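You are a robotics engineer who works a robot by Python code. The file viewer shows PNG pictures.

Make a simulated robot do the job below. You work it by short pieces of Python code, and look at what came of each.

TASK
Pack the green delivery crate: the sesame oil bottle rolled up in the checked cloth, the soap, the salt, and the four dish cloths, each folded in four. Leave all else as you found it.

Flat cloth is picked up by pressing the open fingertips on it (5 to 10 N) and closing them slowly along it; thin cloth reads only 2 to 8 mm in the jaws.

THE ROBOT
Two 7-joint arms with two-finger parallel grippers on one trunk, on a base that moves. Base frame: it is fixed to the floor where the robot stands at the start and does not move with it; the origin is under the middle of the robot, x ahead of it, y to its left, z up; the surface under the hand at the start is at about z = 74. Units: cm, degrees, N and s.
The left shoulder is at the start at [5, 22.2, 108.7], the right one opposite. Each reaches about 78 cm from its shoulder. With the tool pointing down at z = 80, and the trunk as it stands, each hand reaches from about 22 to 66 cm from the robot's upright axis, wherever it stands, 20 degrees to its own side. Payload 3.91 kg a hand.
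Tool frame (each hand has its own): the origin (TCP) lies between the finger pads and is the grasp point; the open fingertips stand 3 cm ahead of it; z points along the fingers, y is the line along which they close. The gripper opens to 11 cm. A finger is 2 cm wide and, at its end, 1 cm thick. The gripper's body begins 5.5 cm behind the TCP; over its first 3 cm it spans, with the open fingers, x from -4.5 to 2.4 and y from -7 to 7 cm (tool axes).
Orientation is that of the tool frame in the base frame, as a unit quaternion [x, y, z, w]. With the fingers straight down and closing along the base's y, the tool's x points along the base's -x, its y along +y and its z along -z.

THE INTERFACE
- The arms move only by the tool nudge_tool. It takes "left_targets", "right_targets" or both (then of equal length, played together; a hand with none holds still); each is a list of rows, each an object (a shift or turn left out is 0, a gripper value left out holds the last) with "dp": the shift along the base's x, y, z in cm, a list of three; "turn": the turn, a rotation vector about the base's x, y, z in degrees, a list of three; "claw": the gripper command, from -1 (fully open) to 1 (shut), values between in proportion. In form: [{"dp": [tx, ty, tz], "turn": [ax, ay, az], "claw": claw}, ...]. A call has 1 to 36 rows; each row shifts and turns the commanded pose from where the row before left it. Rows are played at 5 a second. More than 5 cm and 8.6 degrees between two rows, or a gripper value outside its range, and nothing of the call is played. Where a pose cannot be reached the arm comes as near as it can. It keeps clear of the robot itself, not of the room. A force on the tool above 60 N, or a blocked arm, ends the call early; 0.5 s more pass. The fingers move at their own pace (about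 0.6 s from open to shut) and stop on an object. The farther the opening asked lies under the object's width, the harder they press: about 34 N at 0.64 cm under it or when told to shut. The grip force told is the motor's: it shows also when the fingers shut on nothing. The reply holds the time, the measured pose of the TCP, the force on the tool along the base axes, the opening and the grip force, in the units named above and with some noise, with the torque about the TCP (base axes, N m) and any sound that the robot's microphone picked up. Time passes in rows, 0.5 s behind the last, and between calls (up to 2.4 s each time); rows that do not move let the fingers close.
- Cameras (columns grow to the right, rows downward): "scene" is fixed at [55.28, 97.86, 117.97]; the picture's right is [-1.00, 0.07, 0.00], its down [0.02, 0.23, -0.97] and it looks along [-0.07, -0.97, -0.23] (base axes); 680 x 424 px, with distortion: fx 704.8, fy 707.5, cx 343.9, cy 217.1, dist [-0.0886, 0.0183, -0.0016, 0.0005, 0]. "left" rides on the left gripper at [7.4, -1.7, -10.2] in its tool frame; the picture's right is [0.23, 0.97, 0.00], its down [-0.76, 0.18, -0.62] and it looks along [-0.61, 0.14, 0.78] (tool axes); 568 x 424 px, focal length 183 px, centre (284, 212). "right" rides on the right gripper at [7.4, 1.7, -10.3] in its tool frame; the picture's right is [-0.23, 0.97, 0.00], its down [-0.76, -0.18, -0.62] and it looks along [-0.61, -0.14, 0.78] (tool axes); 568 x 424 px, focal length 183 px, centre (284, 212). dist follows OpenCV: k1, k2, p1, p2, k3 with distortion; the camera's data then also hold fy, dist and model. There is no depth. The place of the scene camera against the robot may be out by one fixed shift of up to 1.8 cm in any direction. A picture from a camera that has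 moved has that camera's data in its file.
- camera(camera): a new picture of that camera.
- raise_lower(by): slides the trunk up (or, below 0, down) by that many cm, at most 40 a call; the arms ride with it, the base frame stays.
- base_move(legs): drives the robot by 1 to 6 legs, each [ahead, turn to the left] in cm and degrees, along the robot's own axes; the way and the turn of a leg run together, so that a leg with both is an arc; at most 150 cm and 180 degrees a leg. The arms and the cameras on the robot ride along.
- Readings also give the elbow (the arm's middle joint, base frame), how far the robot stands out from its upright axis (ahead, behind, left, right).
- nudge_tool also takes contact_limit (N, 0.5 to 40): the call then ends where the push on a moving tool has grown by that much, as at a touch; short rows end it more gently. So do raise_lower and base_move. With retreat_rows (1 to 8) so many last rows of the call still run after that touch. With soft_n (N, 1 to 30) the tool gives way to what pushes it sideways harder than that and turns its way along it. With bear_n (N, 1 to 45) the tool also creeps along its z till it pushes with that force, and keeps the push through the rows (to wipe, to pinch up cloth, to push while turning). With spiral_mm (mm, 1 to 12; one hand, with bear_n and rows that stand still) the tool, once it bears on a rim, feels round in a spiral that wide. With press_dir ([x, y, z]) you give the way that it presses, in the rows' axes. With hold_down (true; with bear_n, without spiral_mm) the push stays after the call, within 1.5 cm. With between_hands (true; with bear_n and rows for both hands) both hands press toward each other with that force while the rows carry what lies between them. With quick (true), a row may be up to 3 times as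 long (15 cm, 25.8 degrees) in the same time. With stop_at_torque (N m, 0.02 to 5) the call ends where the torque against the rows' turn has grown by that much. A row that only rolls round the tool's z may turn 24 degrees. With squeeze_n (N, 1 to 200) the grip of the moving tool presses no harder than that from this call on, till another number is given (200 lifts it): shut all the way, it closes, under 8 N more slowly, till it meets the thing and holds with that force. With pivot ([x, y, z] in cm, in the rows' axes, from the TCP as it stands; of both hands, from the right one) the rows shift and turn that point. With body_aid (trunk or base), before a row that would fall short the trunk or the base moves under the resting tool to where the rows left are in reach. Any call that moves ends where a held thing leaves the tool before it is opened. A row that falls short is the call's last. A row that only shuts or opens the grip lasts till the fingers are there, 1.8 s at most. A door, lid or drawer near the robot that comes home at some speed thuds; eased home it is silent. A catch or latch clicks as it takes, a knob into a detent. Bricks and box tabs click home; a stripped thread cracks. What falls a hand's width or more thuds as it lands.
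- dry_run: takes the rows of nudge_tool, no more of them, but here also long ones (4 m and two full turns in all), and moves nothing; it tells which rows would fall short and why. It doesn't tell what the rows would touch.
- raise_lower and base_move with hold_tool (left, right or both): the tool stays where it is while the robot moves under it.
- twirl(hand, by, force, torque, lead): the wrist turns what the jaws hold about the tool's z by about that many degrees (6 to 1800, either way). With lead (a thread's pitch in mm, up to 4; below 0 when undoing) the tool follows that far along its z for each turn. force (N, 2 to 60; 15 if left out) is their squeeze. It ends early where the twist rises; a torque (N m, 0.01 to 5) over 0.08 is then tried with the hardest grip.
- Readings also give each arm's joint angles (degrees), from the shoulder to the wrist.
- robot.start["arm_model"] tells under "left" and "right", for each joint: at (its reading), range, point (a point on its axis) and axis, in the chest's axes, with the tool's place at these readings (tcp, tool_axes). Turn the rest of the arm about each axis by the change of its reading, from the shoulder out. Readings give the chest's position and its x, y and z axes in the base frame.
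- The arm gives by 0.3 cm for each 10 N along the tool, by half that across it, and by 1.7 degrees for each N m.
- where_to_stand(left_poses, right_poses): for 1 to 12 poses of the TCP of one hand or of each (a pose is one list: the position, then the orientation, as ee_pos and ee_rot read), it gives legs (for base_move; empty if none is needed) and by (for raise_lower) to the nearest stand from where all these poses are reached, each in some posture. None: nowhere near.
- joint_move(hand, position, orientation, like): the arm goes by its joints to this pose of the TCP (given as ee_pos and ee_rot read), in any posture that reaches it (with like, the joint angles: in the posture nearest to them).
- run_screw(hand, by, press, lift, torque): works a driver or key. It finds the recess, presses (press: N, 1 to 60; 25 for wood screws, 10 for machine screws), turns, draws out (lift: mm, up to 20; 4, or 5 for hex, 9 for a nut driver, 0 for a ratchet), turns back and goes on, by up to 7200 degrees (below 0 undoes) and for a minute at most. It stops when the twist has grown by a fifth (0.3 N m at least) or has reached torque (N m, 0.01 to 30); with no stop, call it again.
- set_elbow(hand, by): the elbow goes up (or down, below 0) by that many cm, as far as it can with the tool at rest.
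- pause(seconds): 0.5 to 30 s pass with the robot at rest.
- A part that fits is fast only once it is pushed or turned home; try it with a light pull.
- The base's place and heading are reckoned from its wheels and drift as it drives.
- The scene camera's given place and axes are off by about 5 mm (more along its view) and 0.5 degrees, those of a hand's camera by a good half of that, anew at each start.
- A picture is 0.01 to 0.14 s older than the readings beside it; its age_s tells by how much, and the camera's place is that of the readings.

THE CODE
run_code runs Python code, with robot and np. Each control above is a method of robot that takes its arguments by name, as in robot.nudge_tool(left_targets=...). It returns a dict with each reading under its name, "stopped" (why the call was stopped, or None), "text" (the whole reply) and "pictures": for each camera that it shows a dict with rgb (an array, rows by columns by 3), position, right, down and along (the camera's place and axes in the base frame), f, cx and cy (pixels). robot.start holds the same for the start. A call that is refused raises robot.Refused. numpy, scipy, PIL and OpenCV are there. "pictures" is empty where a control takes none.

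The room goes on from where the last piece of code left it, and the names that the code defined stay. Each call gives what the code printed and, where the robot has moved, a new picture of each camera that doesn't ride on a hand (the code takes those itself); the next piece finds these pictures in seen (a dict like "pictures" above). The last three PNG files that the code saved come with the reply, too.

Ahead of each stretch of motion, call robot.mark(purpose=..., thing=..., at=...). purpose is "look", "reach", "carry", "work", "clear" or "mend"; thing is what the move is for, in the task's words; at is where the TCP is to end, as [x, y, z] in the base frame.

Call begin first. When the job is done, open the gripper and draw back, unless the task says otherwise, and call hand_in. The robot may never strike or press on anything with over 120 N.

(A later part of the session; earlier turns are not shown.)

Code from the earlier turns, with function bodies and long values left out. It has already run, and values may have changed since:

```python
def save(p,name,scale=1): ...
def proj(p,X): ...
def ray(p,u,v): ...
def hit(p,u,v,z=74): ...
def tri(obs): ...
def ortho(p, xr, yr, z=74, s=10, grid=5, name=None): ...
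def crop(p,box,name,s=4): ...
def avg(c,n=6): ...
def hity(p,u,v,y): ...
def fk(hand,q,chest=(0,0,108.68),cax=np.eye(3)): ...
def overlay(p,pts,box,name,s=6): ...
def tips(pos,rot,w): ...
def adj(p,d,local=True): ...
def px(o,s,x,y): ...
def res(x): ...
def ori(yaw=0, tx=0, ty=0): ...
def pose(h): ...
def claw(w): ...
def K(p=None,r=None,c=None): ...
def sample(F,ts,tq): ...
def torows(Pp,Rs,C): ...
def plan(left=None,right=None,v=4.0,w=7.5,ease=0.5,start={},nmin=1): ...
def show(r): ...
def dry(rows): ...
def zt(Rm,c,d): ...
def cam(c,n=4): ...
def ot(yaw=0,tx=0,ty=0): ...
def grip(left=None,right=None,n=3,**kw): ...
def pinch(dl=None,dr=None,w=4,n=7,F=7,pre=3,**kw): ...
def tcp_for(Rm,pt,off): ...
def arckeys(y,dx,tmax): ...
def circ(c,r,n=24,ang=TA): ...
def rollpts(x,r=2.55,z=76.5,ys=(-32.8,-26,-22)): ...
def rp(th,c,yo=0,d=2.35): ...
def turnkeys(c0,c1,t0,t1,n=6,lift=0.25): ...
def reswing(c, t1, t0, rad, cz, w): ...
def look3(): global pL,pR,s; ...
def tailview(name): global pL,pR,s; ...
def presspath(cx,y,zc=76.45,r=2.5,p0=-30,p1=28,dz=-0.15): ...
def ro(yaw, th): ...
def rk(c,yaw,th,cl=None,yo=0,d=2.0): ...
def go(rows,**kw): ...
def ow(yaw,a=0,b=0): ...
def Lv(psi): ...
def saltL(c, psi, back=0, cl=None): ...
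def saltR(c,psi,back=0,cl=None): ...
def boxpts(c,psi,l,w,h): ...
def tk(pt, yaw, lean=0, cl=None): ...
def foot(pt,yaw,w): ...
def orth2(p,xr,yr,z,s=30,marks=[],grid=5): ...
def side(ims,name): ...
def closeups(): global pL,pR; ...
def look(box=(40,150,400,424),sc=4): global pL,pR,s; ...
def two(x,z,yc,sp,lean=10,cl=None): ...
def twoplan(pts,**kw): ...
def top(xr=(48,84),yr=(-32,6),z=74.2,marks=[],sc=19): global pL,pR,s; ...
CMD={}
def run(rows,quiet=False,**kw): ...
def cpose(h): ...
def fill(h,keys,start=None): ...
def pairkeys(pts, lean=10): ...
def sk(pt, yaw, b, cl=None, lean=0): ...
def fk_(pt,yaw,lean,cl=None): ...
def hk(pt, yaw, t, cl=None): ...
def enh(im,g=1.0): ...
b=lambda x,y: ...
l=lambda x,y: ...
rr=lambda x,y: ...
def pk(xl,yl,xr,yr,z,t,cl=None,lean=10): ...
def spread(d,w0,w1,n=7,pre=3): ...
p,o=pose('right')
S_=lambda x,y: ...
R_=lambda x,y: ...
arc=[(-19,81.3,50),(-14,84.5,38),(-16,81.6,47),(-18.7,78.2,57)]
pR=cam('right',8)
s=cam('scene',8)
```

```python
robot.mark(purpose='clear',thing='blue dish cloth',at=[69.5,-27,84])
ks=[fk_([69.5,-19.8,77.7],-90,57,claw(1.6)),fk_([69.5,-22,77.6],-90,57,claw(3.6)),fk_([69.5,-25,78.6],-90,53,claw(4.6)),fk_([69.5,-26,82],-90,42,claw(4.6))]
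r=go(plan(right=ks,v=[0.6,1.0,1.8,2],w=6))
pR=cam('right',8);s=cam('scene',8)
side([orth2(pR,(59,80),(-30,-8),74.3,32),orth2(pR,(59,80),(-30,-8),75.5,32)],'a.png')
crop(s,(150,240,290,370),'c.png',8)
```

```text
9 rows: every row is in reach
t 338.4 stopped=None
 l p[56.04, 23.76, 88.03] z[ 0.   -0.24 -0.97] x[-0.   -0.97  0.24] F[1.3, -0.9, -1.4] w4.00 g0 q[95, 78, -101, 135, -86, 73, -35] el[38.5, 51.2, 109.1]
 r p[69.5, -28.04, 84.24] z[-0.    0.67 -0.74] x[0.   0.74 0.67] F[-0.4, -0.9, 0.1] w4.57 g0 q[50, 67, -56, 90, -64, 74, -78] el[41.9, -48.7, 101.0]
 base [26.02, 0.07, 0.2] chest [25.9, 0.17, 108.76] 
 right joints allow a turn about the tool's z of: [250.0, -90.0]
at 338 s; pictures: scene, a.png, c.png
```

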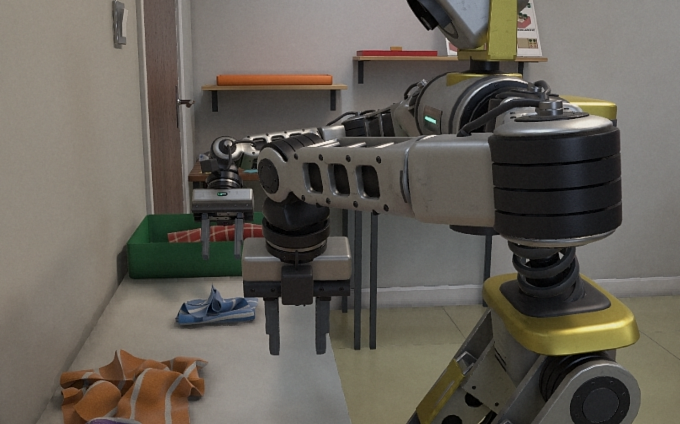

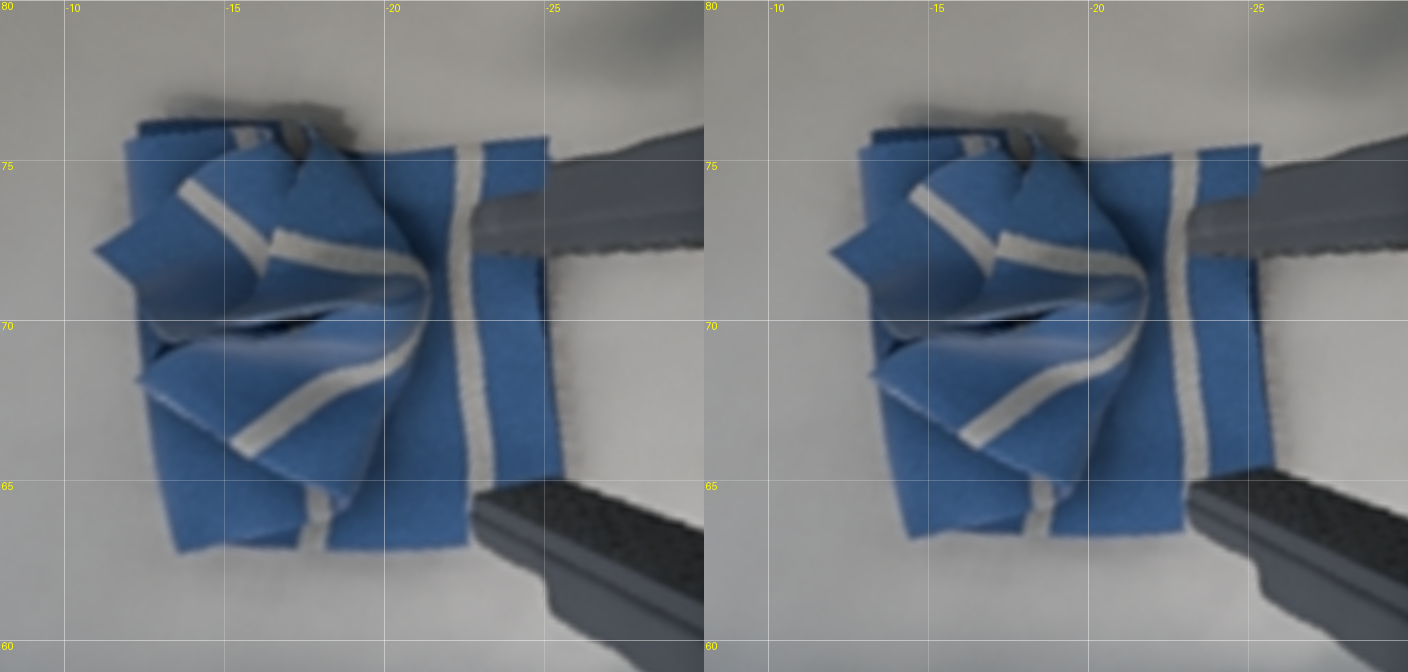

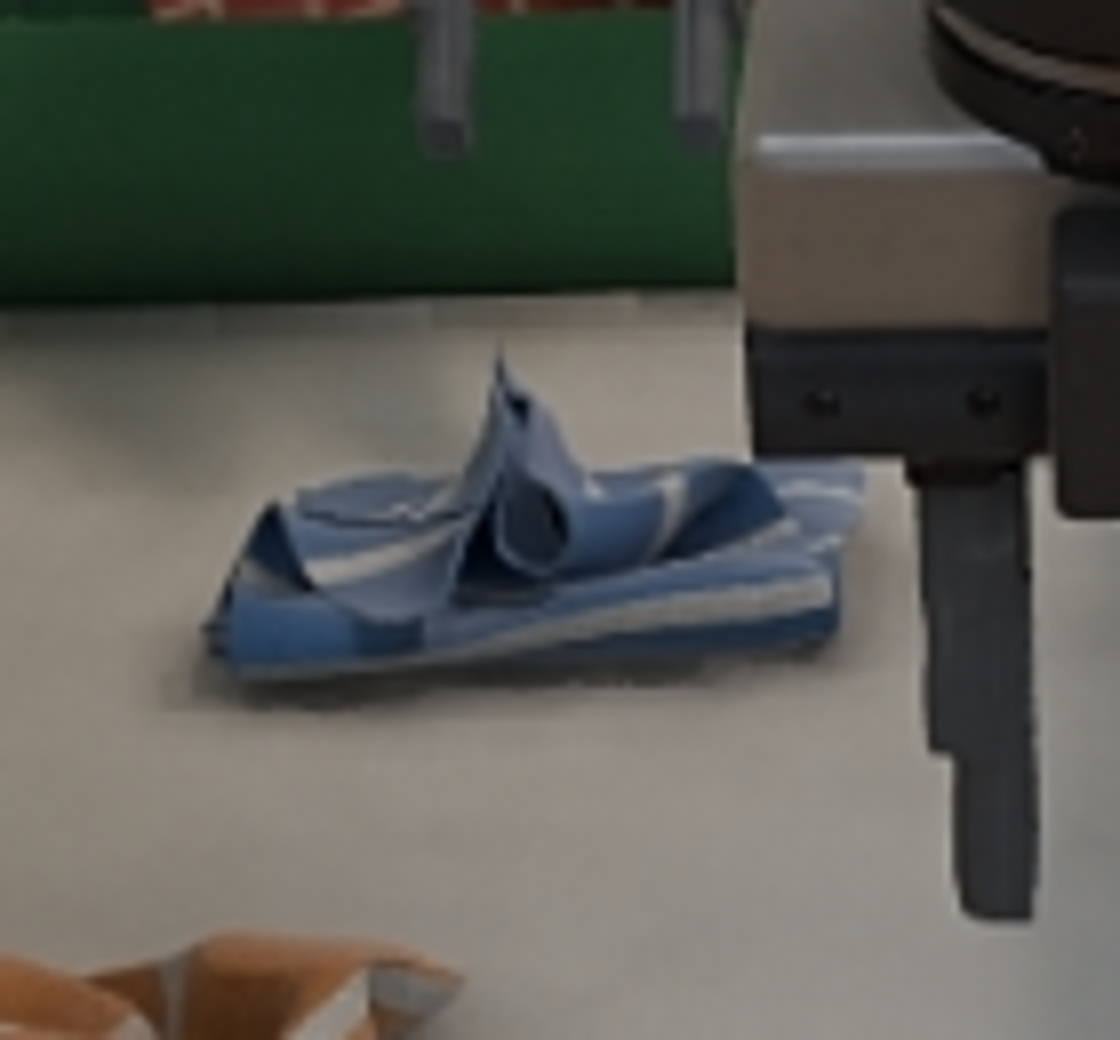

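```python
pR=cam('right',16);s=cam('scene',16);pL=cam('left',4)
enh(crop(pR,(230,110,340,220),'b.png',9)).save('b.png')
enh(crop(s,(170,275,260,330),'c.png',12)).save('c.png')
print(pR['position'])
for y in(-16,-18,-20,-22): X=hity(s,*px((150,240),8,500,350),y); print(y,np.round(X,1),np.round((proj(pR,X)-[230,110]+.5)*9))
```

```text
[ 71.15226193 -29.55981609  96.7691159 ]
-16 [ 69.9 -16.   80.3] [ 394. -244.]
-18 [ 70.1 -18.   79.7] [458. -33.]
-20 [ 70.4 -20.   79. ] [519. 167.]
-22 [ 70.6 -22.   78.4] [576. 357.]
at 338 s; pictures: b.png, c.png
```

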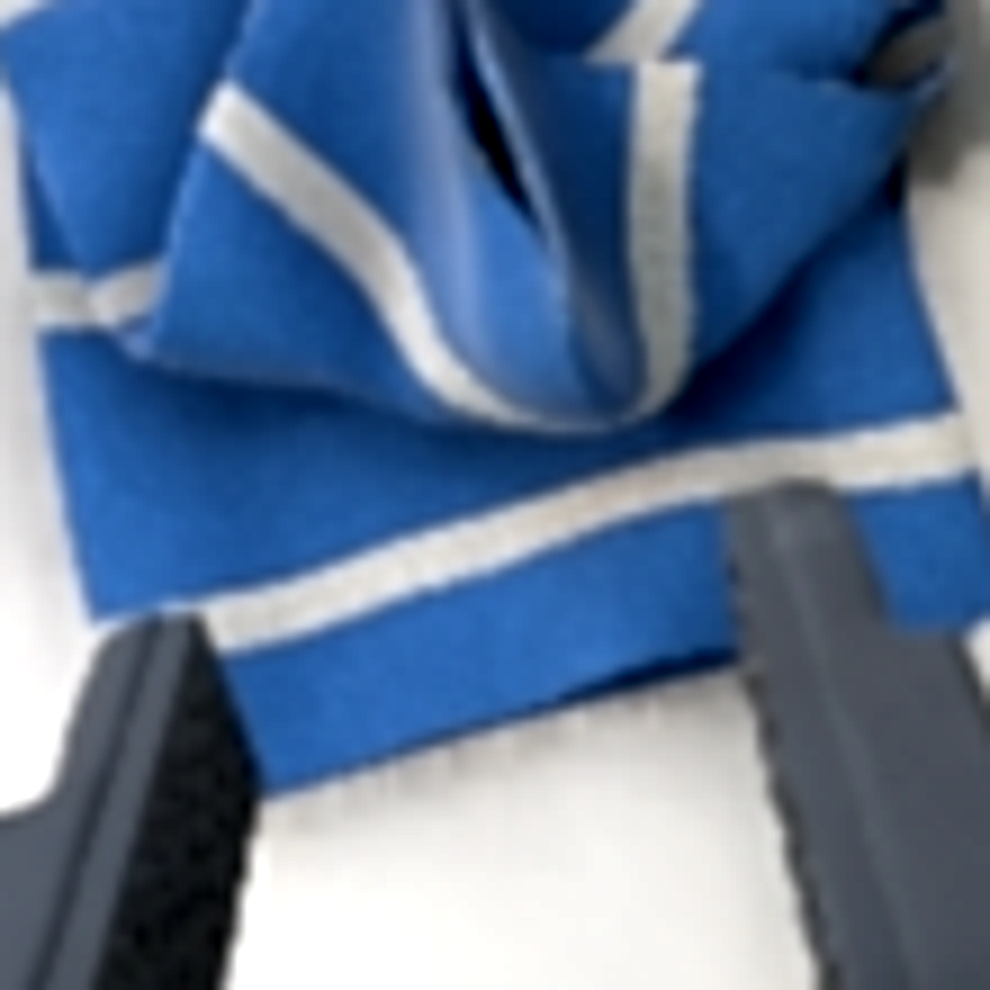

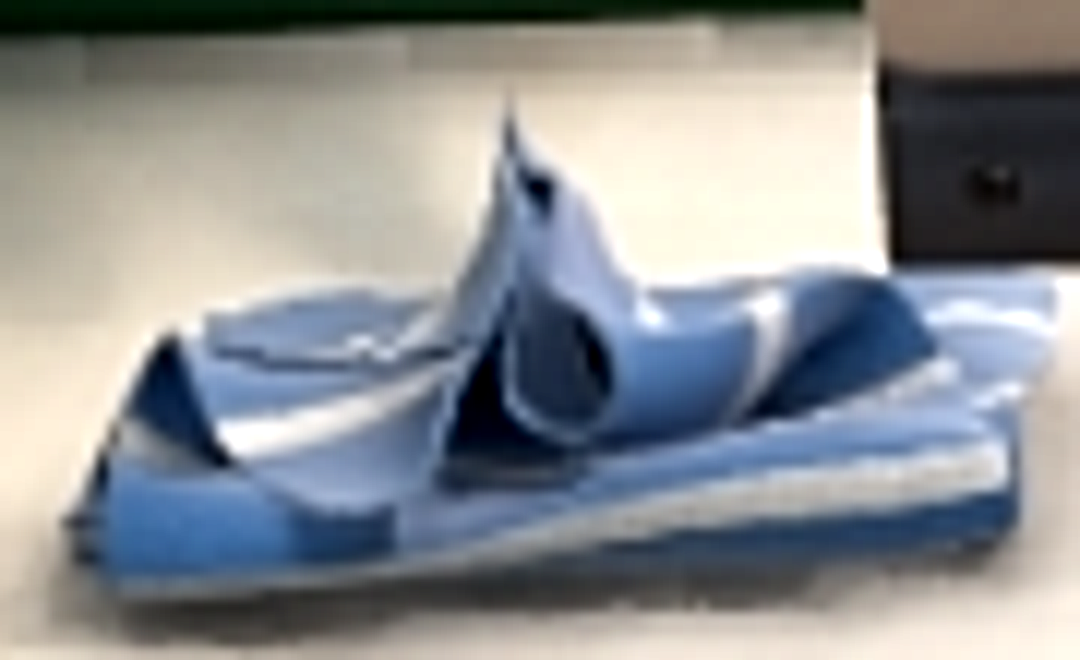

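```python
robot.mark(purpose='mend',thing='blue dish cloth',at=[70.3,-18.6,79.8])
ks=[fk_([70,-21.5,83],-90,5,claw(4)),fk_([70.3,-17.8,81],-90,-30,claw(3.6)),fk_([70.3,-20.2,77.4],-90,-35,claw(3.6))]
r=go(plan(right=ks,v=2.0,w=7.8))
pR=cam('right',4);s=cam('scene',4)
crop(pR,(184,60,384,240),'b.png',5);crop(s,(150,240,290,370),'c.png',8)
```

```text
14 rows: every row is in reach
t 341.7 stopped=None
 l p[56.04, 23.76, 88.05] z[ 0.   -0.24 -0.97] x[-0.   -0.97  0.24] F[0.8, -0.9, -1.1] w4.00 g0 q[95, 78, -101, 135, -85, 73, -35] el[38.5, 51.2, 109.1]
 r p[70.29, -18.44, 79.88] z[ 0.   -0.57 -0.82] x[-0.    0.82 -0.57] F[-1.0, -1.5, -0.4] w3.67 g0 q[86, 23, -110, 91, -106, 101, -19] el[59.0, -31.9, 106.2]
 base [26.02, 0.07, 0.2] chest [25.9, 0.18, 108.7] 
 right joints allow a turn about the tool's z of: [190.0, -150.0]
at 342 s; pictures: scene, b.png, c.png
```

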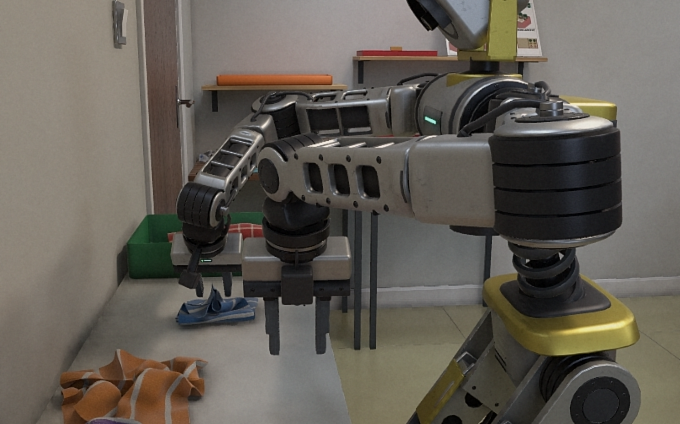

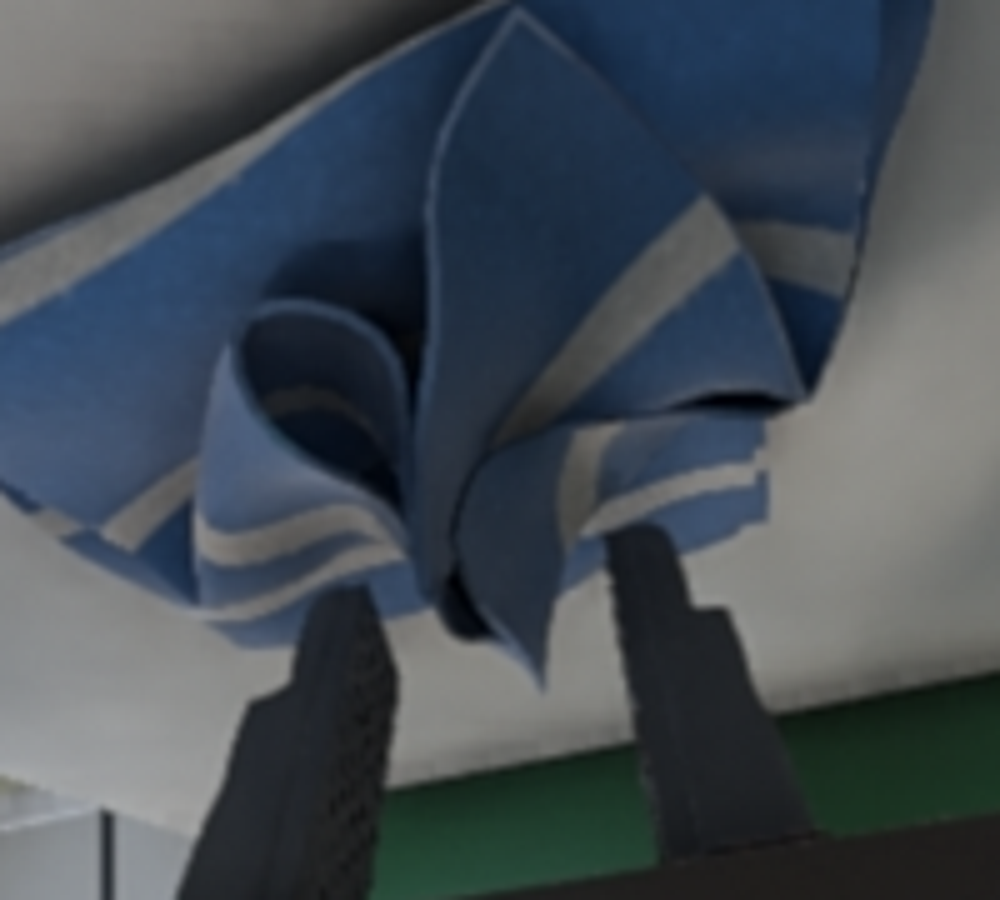

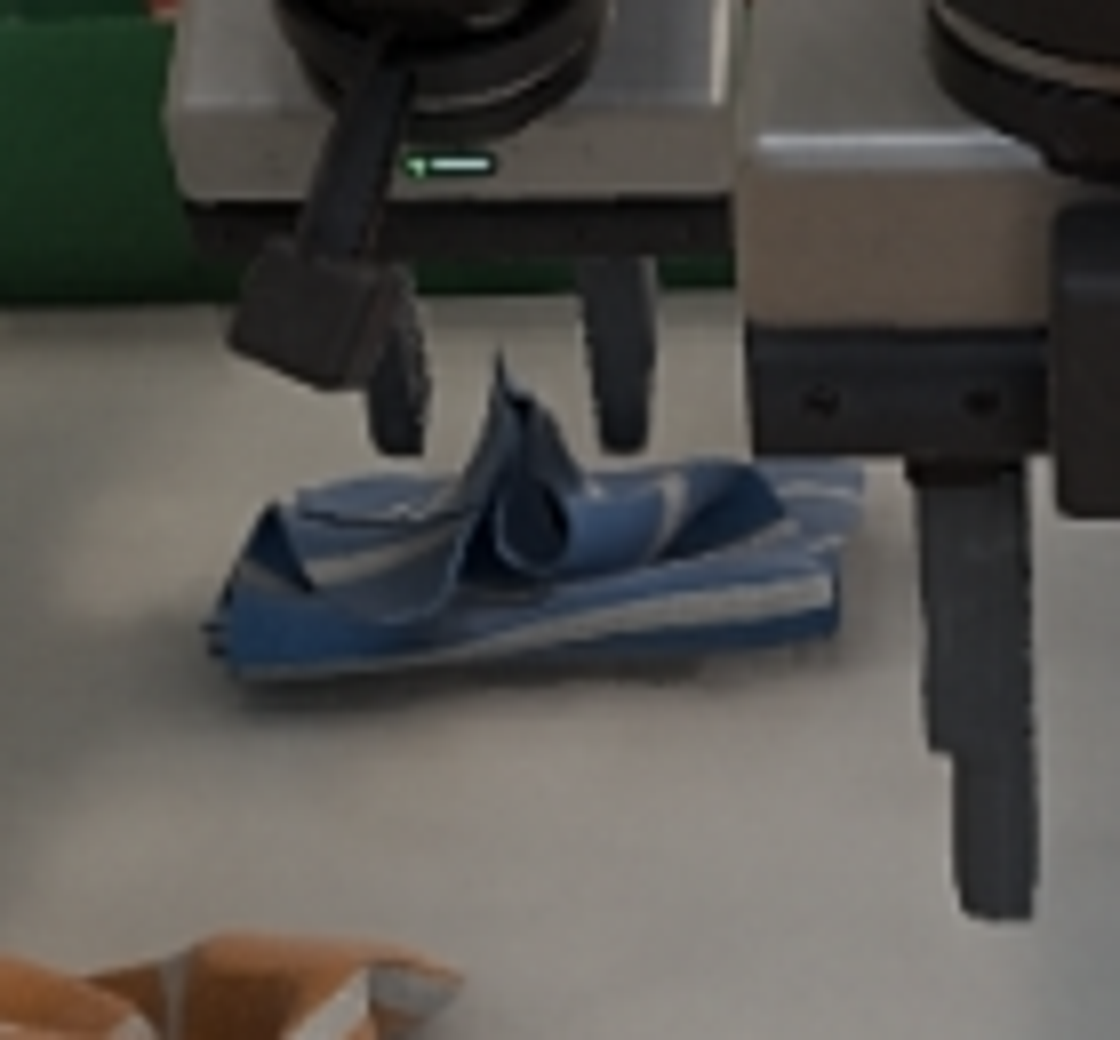

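```python
r=run(plan(right=[fk_([70.2,-20.3,77.15],-90,-35,claw(1.2)),fk_([70.2,-20.3,77.15],-90,-35,1)],v=0.3),quiet=True)
print(r['right_opening'] if 'right_opening' in r else r['text'][:400])
P=np.array([-21.8,75.5]); rel=np.array([-20.3,77.15])-P
ks=[]
for a in (20,45,70,92):
    c,s_=np.cos(np.radians(a)),np.sin(np.radians(a))
    q=P+[rel[0]*c-rel[1]*s_,rel[0]*s_+rel[1]*c]+np.array([-0.3,0.1])*a/92
    ks.append(fk_([70.2-0.3*a/92,q[0],q[1]],-90,-35+a,1)); print(np.round(q,1))
r=go(plan(right=ks,v=2,w=7.8))
pR=cam('right',4);s=cam('scene',4)
crop(pR,(184,60,384,240),'b.png',5);crop(s,(150,240,290,370),'c.png',8)
```

```text
time_s: 342.8
left_ee_pos: [56.03, 23.77, 88.03]
left_ee_rot: [-0.701, 0.702, -0.087, -0.086]
left_contact_force: [0.8, -0.8, -0.8]
left_moment: [0.2, 0.04, -0.09]
left_grip_width: 4.0
left_finger_force: 0.1
left_joint angles: [95.4, 78.4, -101.2, 135.2, -85.4, 73.3, -35.0]
left_elbow: [38.5, 51.2, 109.1]
right_ee_pos: [70.19, -18.55, 79.58]
right_ee_rot: [0.675, 0.675, -0.211, 0.212]
right_contac
[-21.   77.6]
[-22.1  77.8]
[-23.1  77.5]
[-23.8  77. ]
13 rows: every row is in reach
t 345.9 stopped=None
 l p[56.03, 23.77, 88.03] z[ 0.   -0.24 -0.97] x[-0.   -0.97  0.24] F[0.8, -0.7, -0.9] w4.00 g0 q[95, 78, -101, 135, -86, 73, -35] el[38.5, 51.2, 109.1]
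 r p[70.02, -26.31, 78.73] z[ 0.    0.84 -0.55] x[-0.    0.55  0.84] F[-1.4, 0.4, 1.3] w0.29 g34 q[57, 63, -82, 78, -37, 64, -102] el[44.1, -47.6, 100.8]
 base [26.02, 0.07, 0.2] chest [25.89, 0.18, 108.73] 
 right joints allow a turn about the tool's z of: [300.0, -70.0]
at 347 s; pictures: scene, b.png, c.png
```

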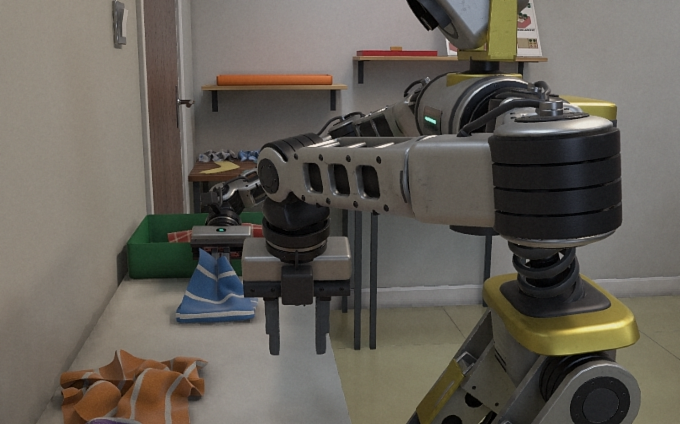

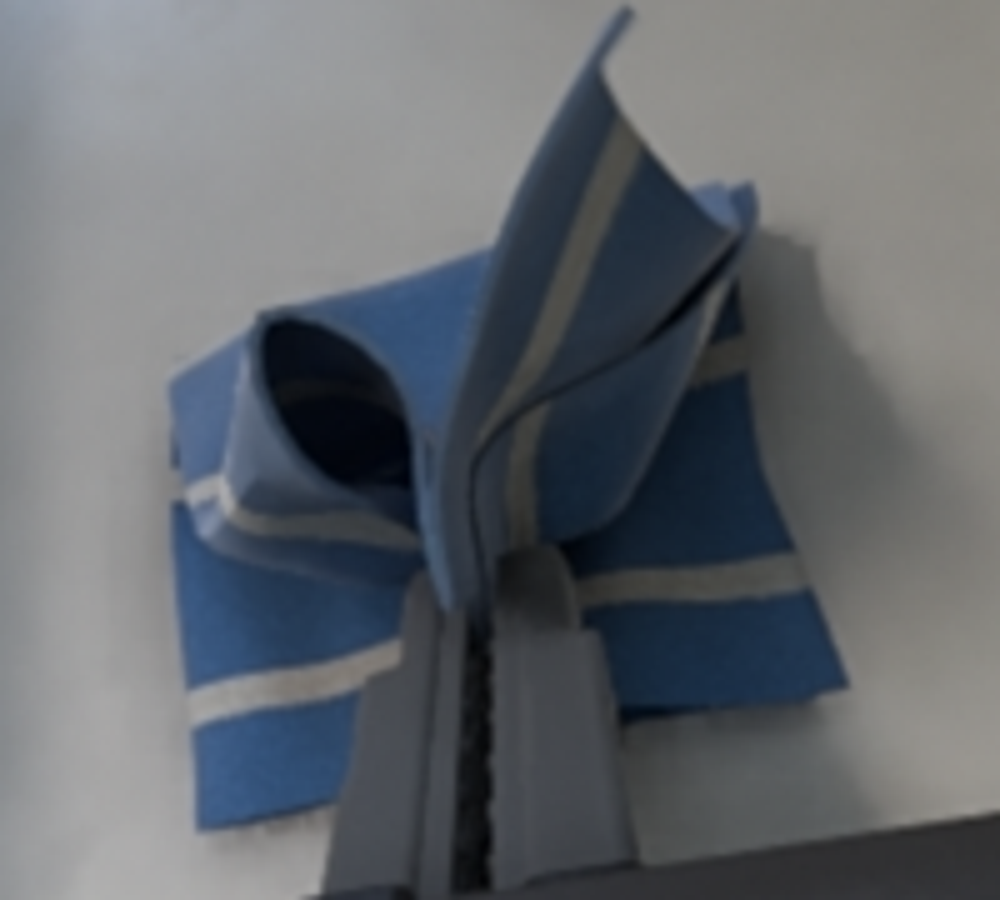

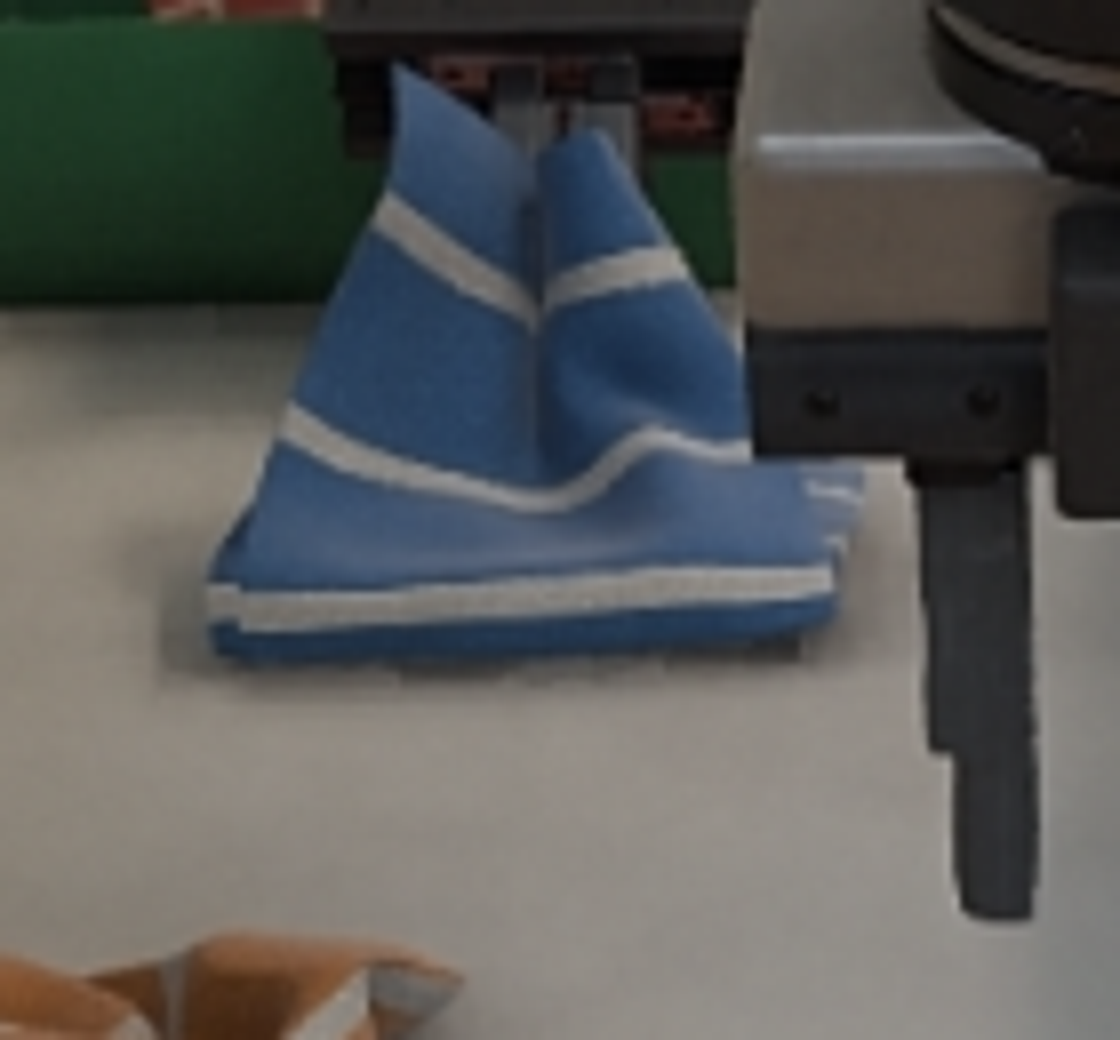

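```python
r=go(plan(right=[fk_([69.7,-21.3,77.2],-90,58,1)],v=1.0))
pR=cam('right',4);s=cam('scene',4)
side([orth2(pR,(59,80),(-30,-8),74.3,32),orth2(pR,(59,80),(-30,-8),75.5,32)],'a.png')
crop(s,(150,240,290,370),'c.png',8)
```

```text
4 rows: every row is in reach
t 347.7 stopped=None
 l p[56.03, 23.76, 88.04] z[ 0.   -0.24 -0.97] x[-0.   -0.97  0.24] F[1.2, -0.5, -0.8] w4.00 g0 q[95, 78, -101, 135, -86, 73, -35] el[38.5, 51.2, 109.1]
 r p[69.61, -23.86, 78.7] z[ 0.    0.85 -0.53] x[-0.    0.53  0.85] F[-0.7, 0.5, -0.1] w0.29 g35 q[57, 62, -81, 82, -38, 61, -100] el[44.3, -47.4, 100.5]
 base [26.02, 0.07, 0.2] chest [25.89, 0.18, 108.73] 
 right joints allow a turn about the tool's z of: [300.0, -80.0]
at 348 s; pictures: scene, a.png, c.png
```

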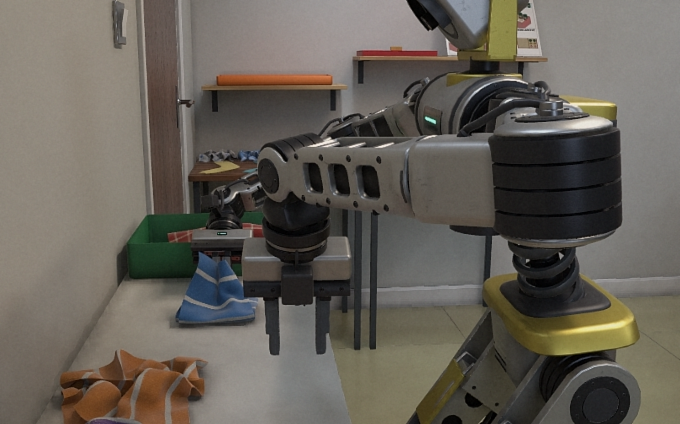

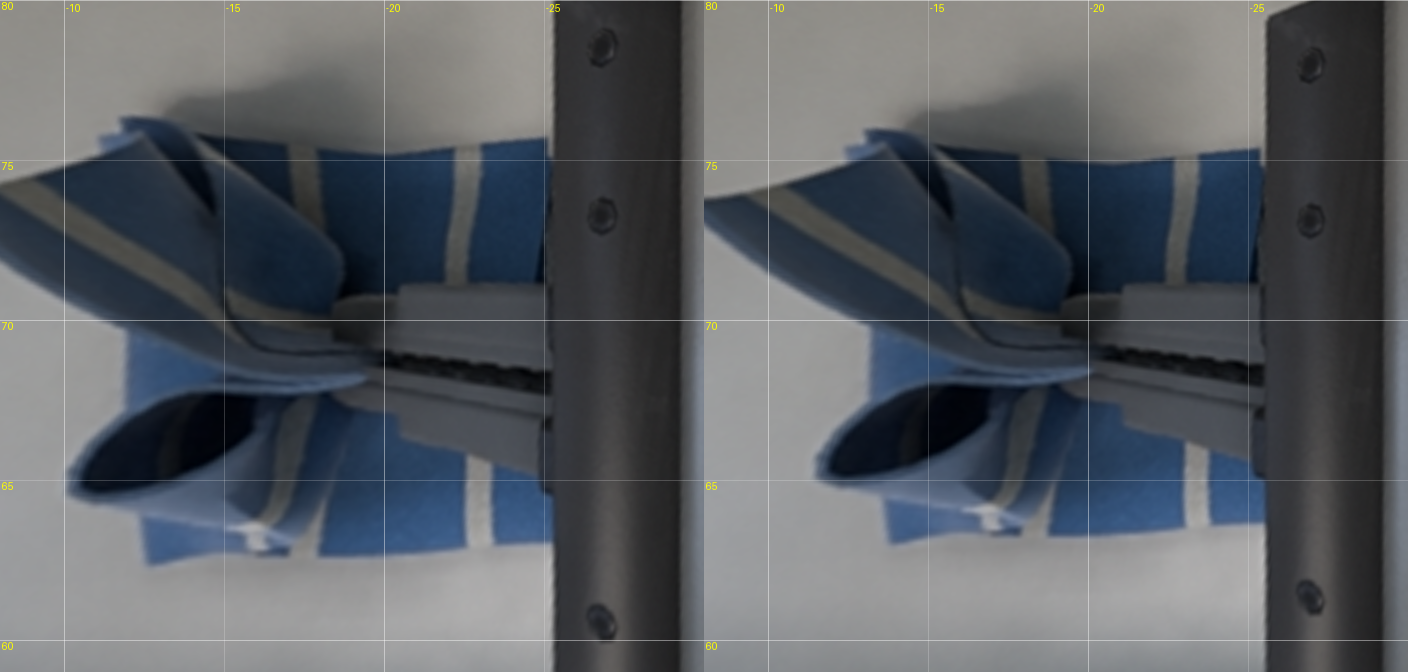

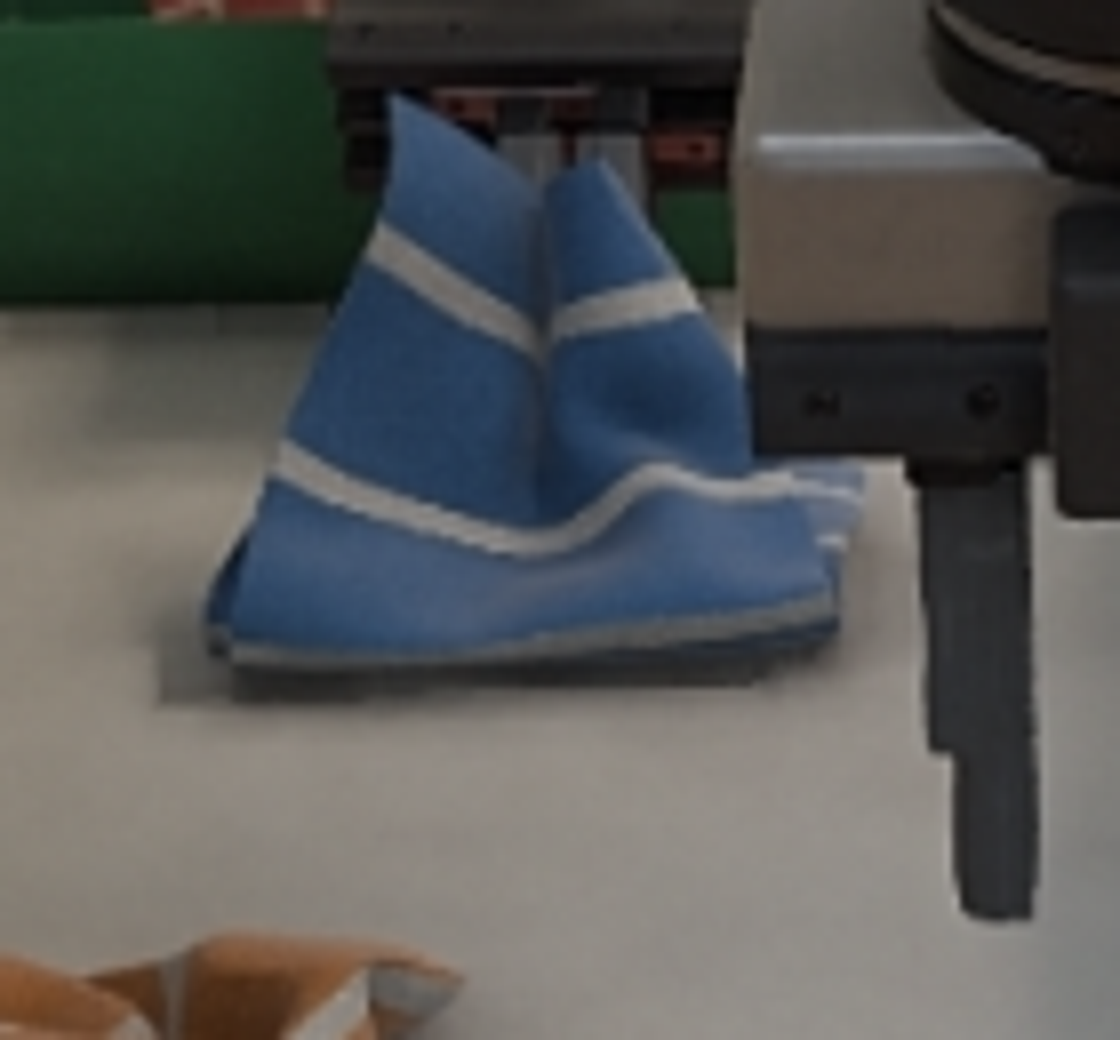

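```python
robot.mark(purpose='clear',thing='blue dish cloth',at=[69.5,-29,84])
ks=[fk_([69.7,-21.9,76.9],-90,58,claw(1.5)),fk_([69.7,-24.5,77.1],-90,57,claw(3.5)),fk_([69.6,-27,78.8],-90,50,claw(4.6)),fk_([69.5,-27,82],-90,38,claw(4.6))]
r=go(plan(right=ks,v=[0.5,1.3,1.8,2],w=6))
pR=cam('right',8);s=cam('scene',8)
side([orth2(pR,(59,80),(-30,-8),74.3,32),orth2(pR,(59,80),(-30,-8),75.5,32)],'a.png')
crop(s,(150,240,290,370),'c.png',8)
```

```text
8 rows: every row is in reach
t 349.9 stopped=None
 l p[56.04, 23.75, 88.04] z[ 0.   -0.24 -0.97] x[-0.   -0.97  0.24] F[1.1, -0.6, -0.8] w4.00 g0 q[95, 78, -101, 135, -86, 73, -35] el[38.5, 51.2, 109.1]
 r p[69.54, -28.91, 84.39] z[-0.    0.62 -0.79] x[0.01 0.79 0.62] F[-1.2, 0.0, -0.2] w4.61 g0 q[70, 70, -82, 91, -59, 68, -79] el[42.6, -49.2, 104.9]
 base [26.02, 0.07, 0.2] chest [25.9, 0.17, 108.73] 
 right joints allow a turn about the tool's z of: [270.0, -90.0]
at 350 s; pictures: scene, a.png, c.png
```

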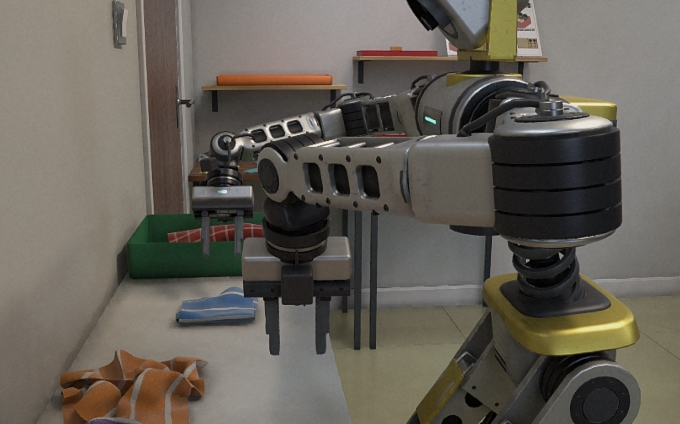

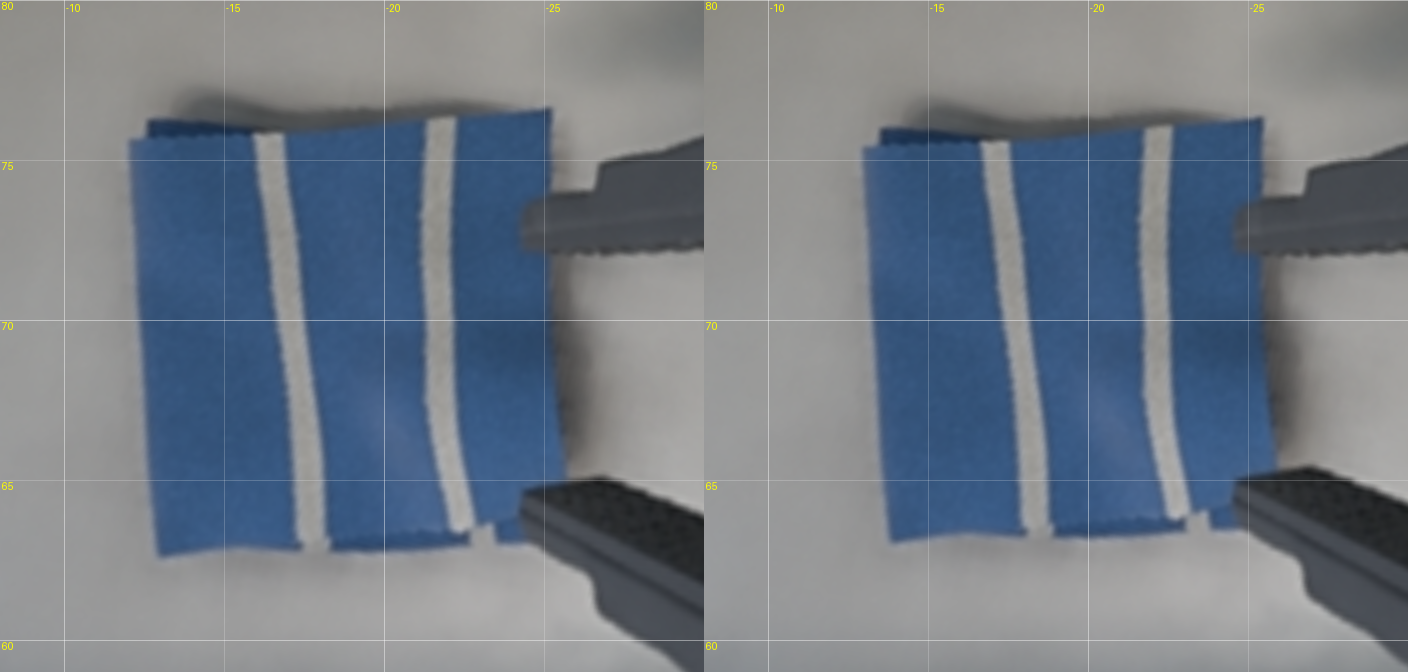

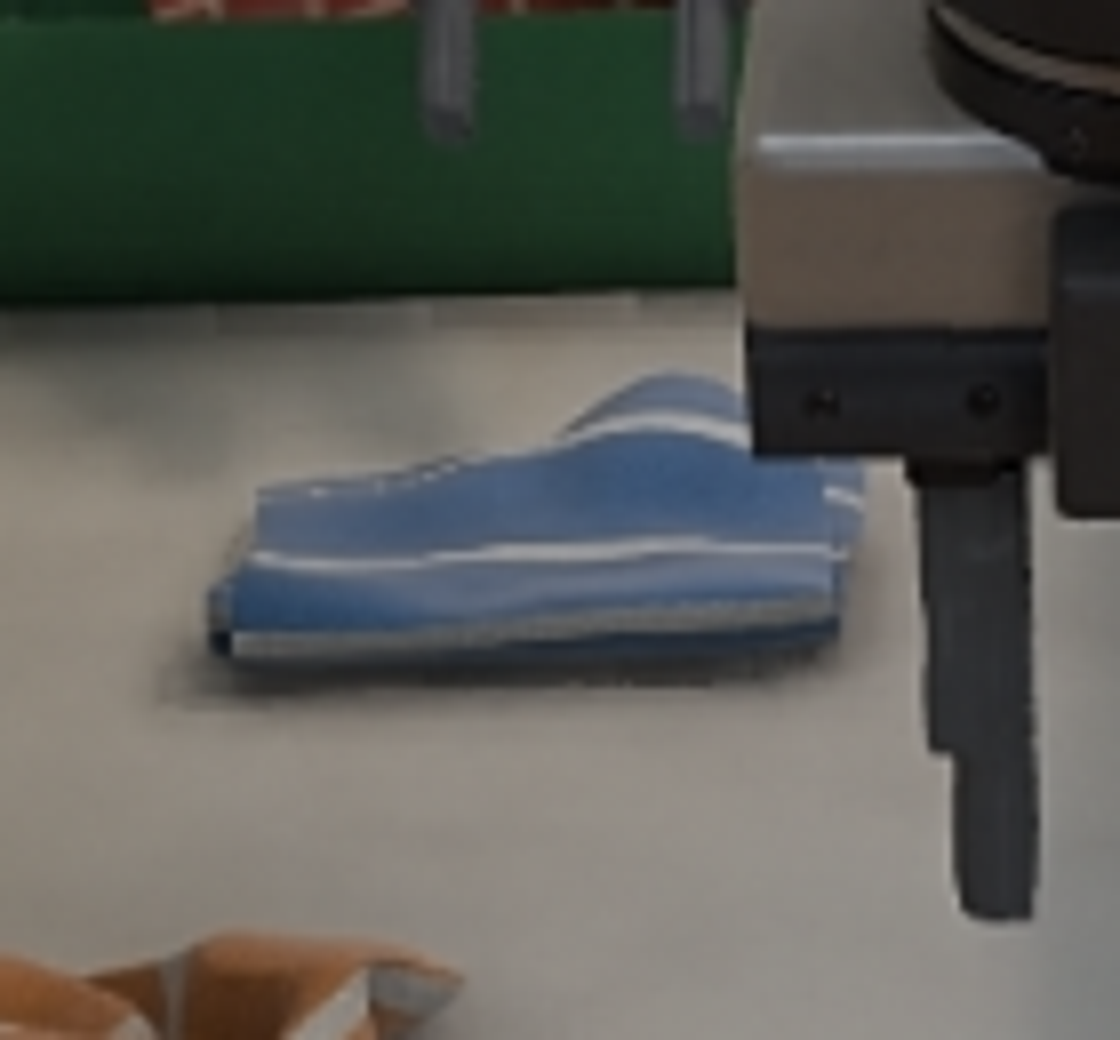

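```python
robot.mark(purpose='reach',thing='blue dish cloth',at=[69.5,-14.7,77.8])
ks=[fk_([69.5,-20,82.5],-135,14,claw(4.6)),fk_([69.5,-14.7,78.6],-176,0,claw(4.6))]
r=go(plan(right=ks,v=2.5,w=7.9))
pR=cam('right',4);s=cam('scene',4)
orth2(pR,(59,80),(-30,-6),75.3,32,foot([69.5,-14.7,74],-176,4.6)).save('a.png')
crop(s,(150,240,290,370),'c.png',8)
```

```text
13 rows: every row is in reach
t 353.0 stopped=None
 l p[56.03, 23.76, 88.04] z[ 0.   -0.24 -0.97] x[-0.   -0.97  0.24] F[0.6, -1.1, -0.1] w4.00 g0 q[95, 78, -101, 135, -86, 73, -35] el[38.5, 51.2, 109.1]
 r p[69.49, -14.69, 81.59] z[ 0.    0.01 -1.  ] x[1.   0.07 0.  ] F[-0.3, -0.7, 1.2] w4.61 g0 q[80, 40, -92, 102, -99, 83, 59] el[54.8, -39.4, 104.4]
 base [26.02, 0.07, 0.2] chest [25.9, 0.18, 108.77] 
 right joints allow a turn about the tool's z of: [110.0, -230.0]
at 353 s; pictures: scene, a.png, c.png
```

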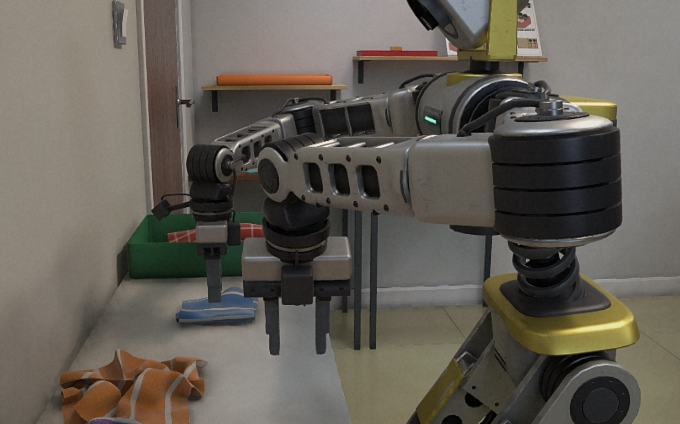

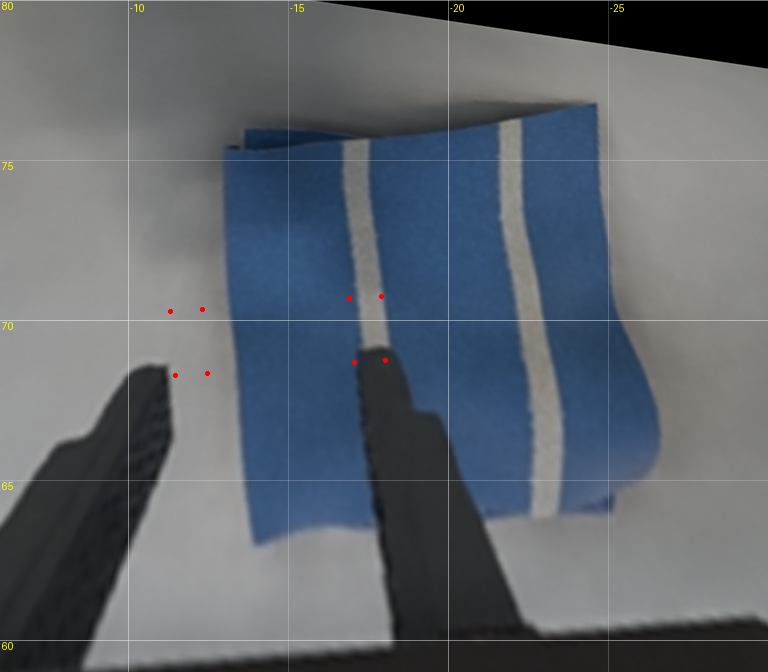

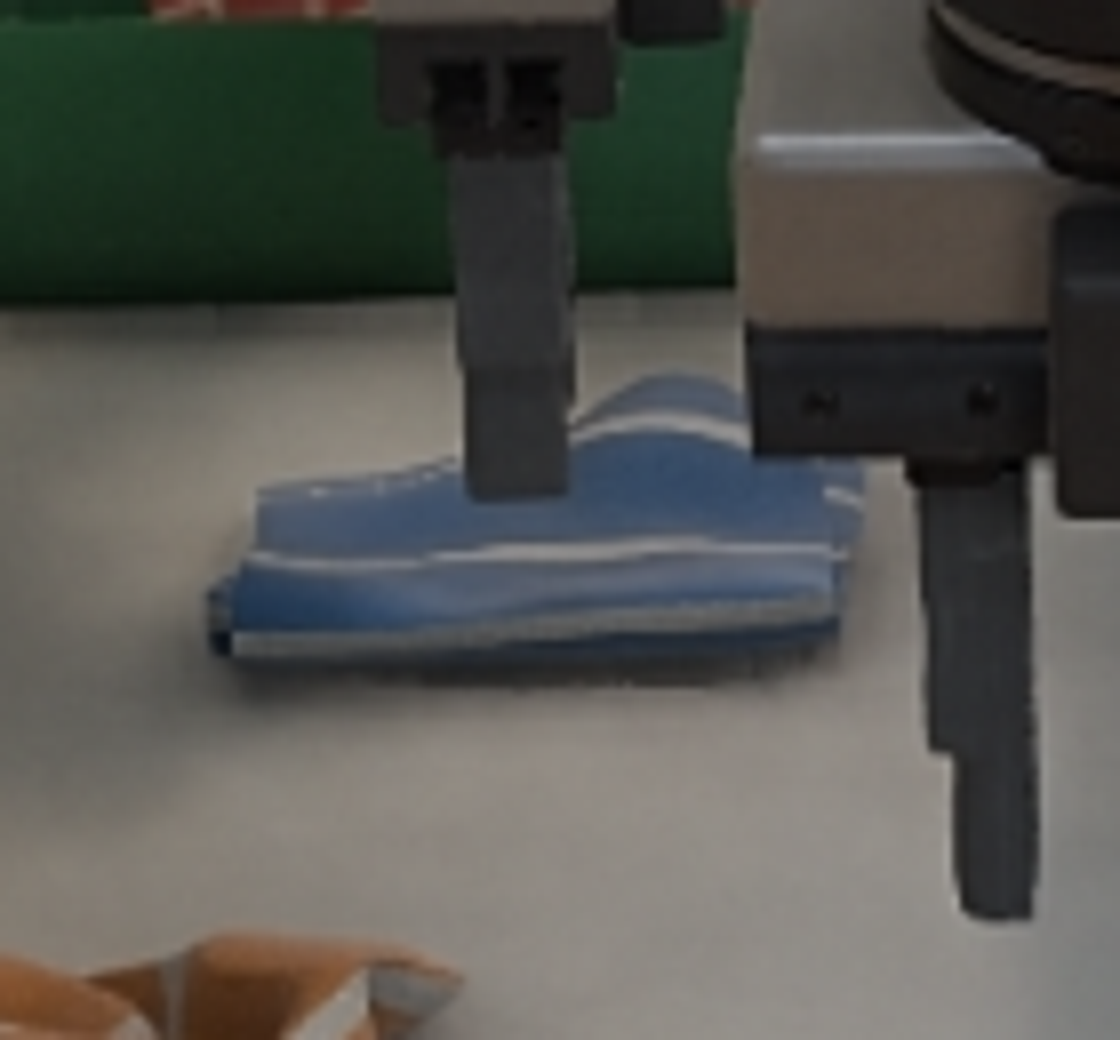

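```python
r=run(plan(right=[fk_([69.4,-14.75,74.9],-176,0,claw(4.6))],v=1.5),quiet=True)
robot.mark(purpose='work',thing='blue dish cloth',at=[69.5,-16.6,77.4])
r=pinch(dr=-1.9*Lv(94),w=4.6,n=8,F=7)
pR=cam('right',4);s=cam('scene',4)
crop(pR,(164,40,404,240),'b.png',4);crop(s,(150,240,290,370),'c.png',8)
```

```text
t 357.0 stopped=None
 l p[56.01, 23.78, 88.03] z[ 0.   -0.24 -0.97] x[-0.   -0.97  0.24] F[0.9, -0.9, -0.2] w4.00 g0 q[95, 78, -101, 135, -86, 73, -35] el[38.5, 51.2, 109.1]
 r p[69.62, -16.49, 77.3] z[ 0.  0. -1.] x[1.   0.07 0.  ] F[-2.3, 1.4, 6.5] w0.43 g7 q[76, 41, -96, 100, -103, 77, 56] el[54.1, -40.0, 103.0]
 base [26.02, 0.07, 0.2] chest [25.86, 0.2, 108.76] 
 right joints allow a turn about the tool's z of: [120.0, -230.0]
at 357 s; pictures: scene, b.png, c.png
```

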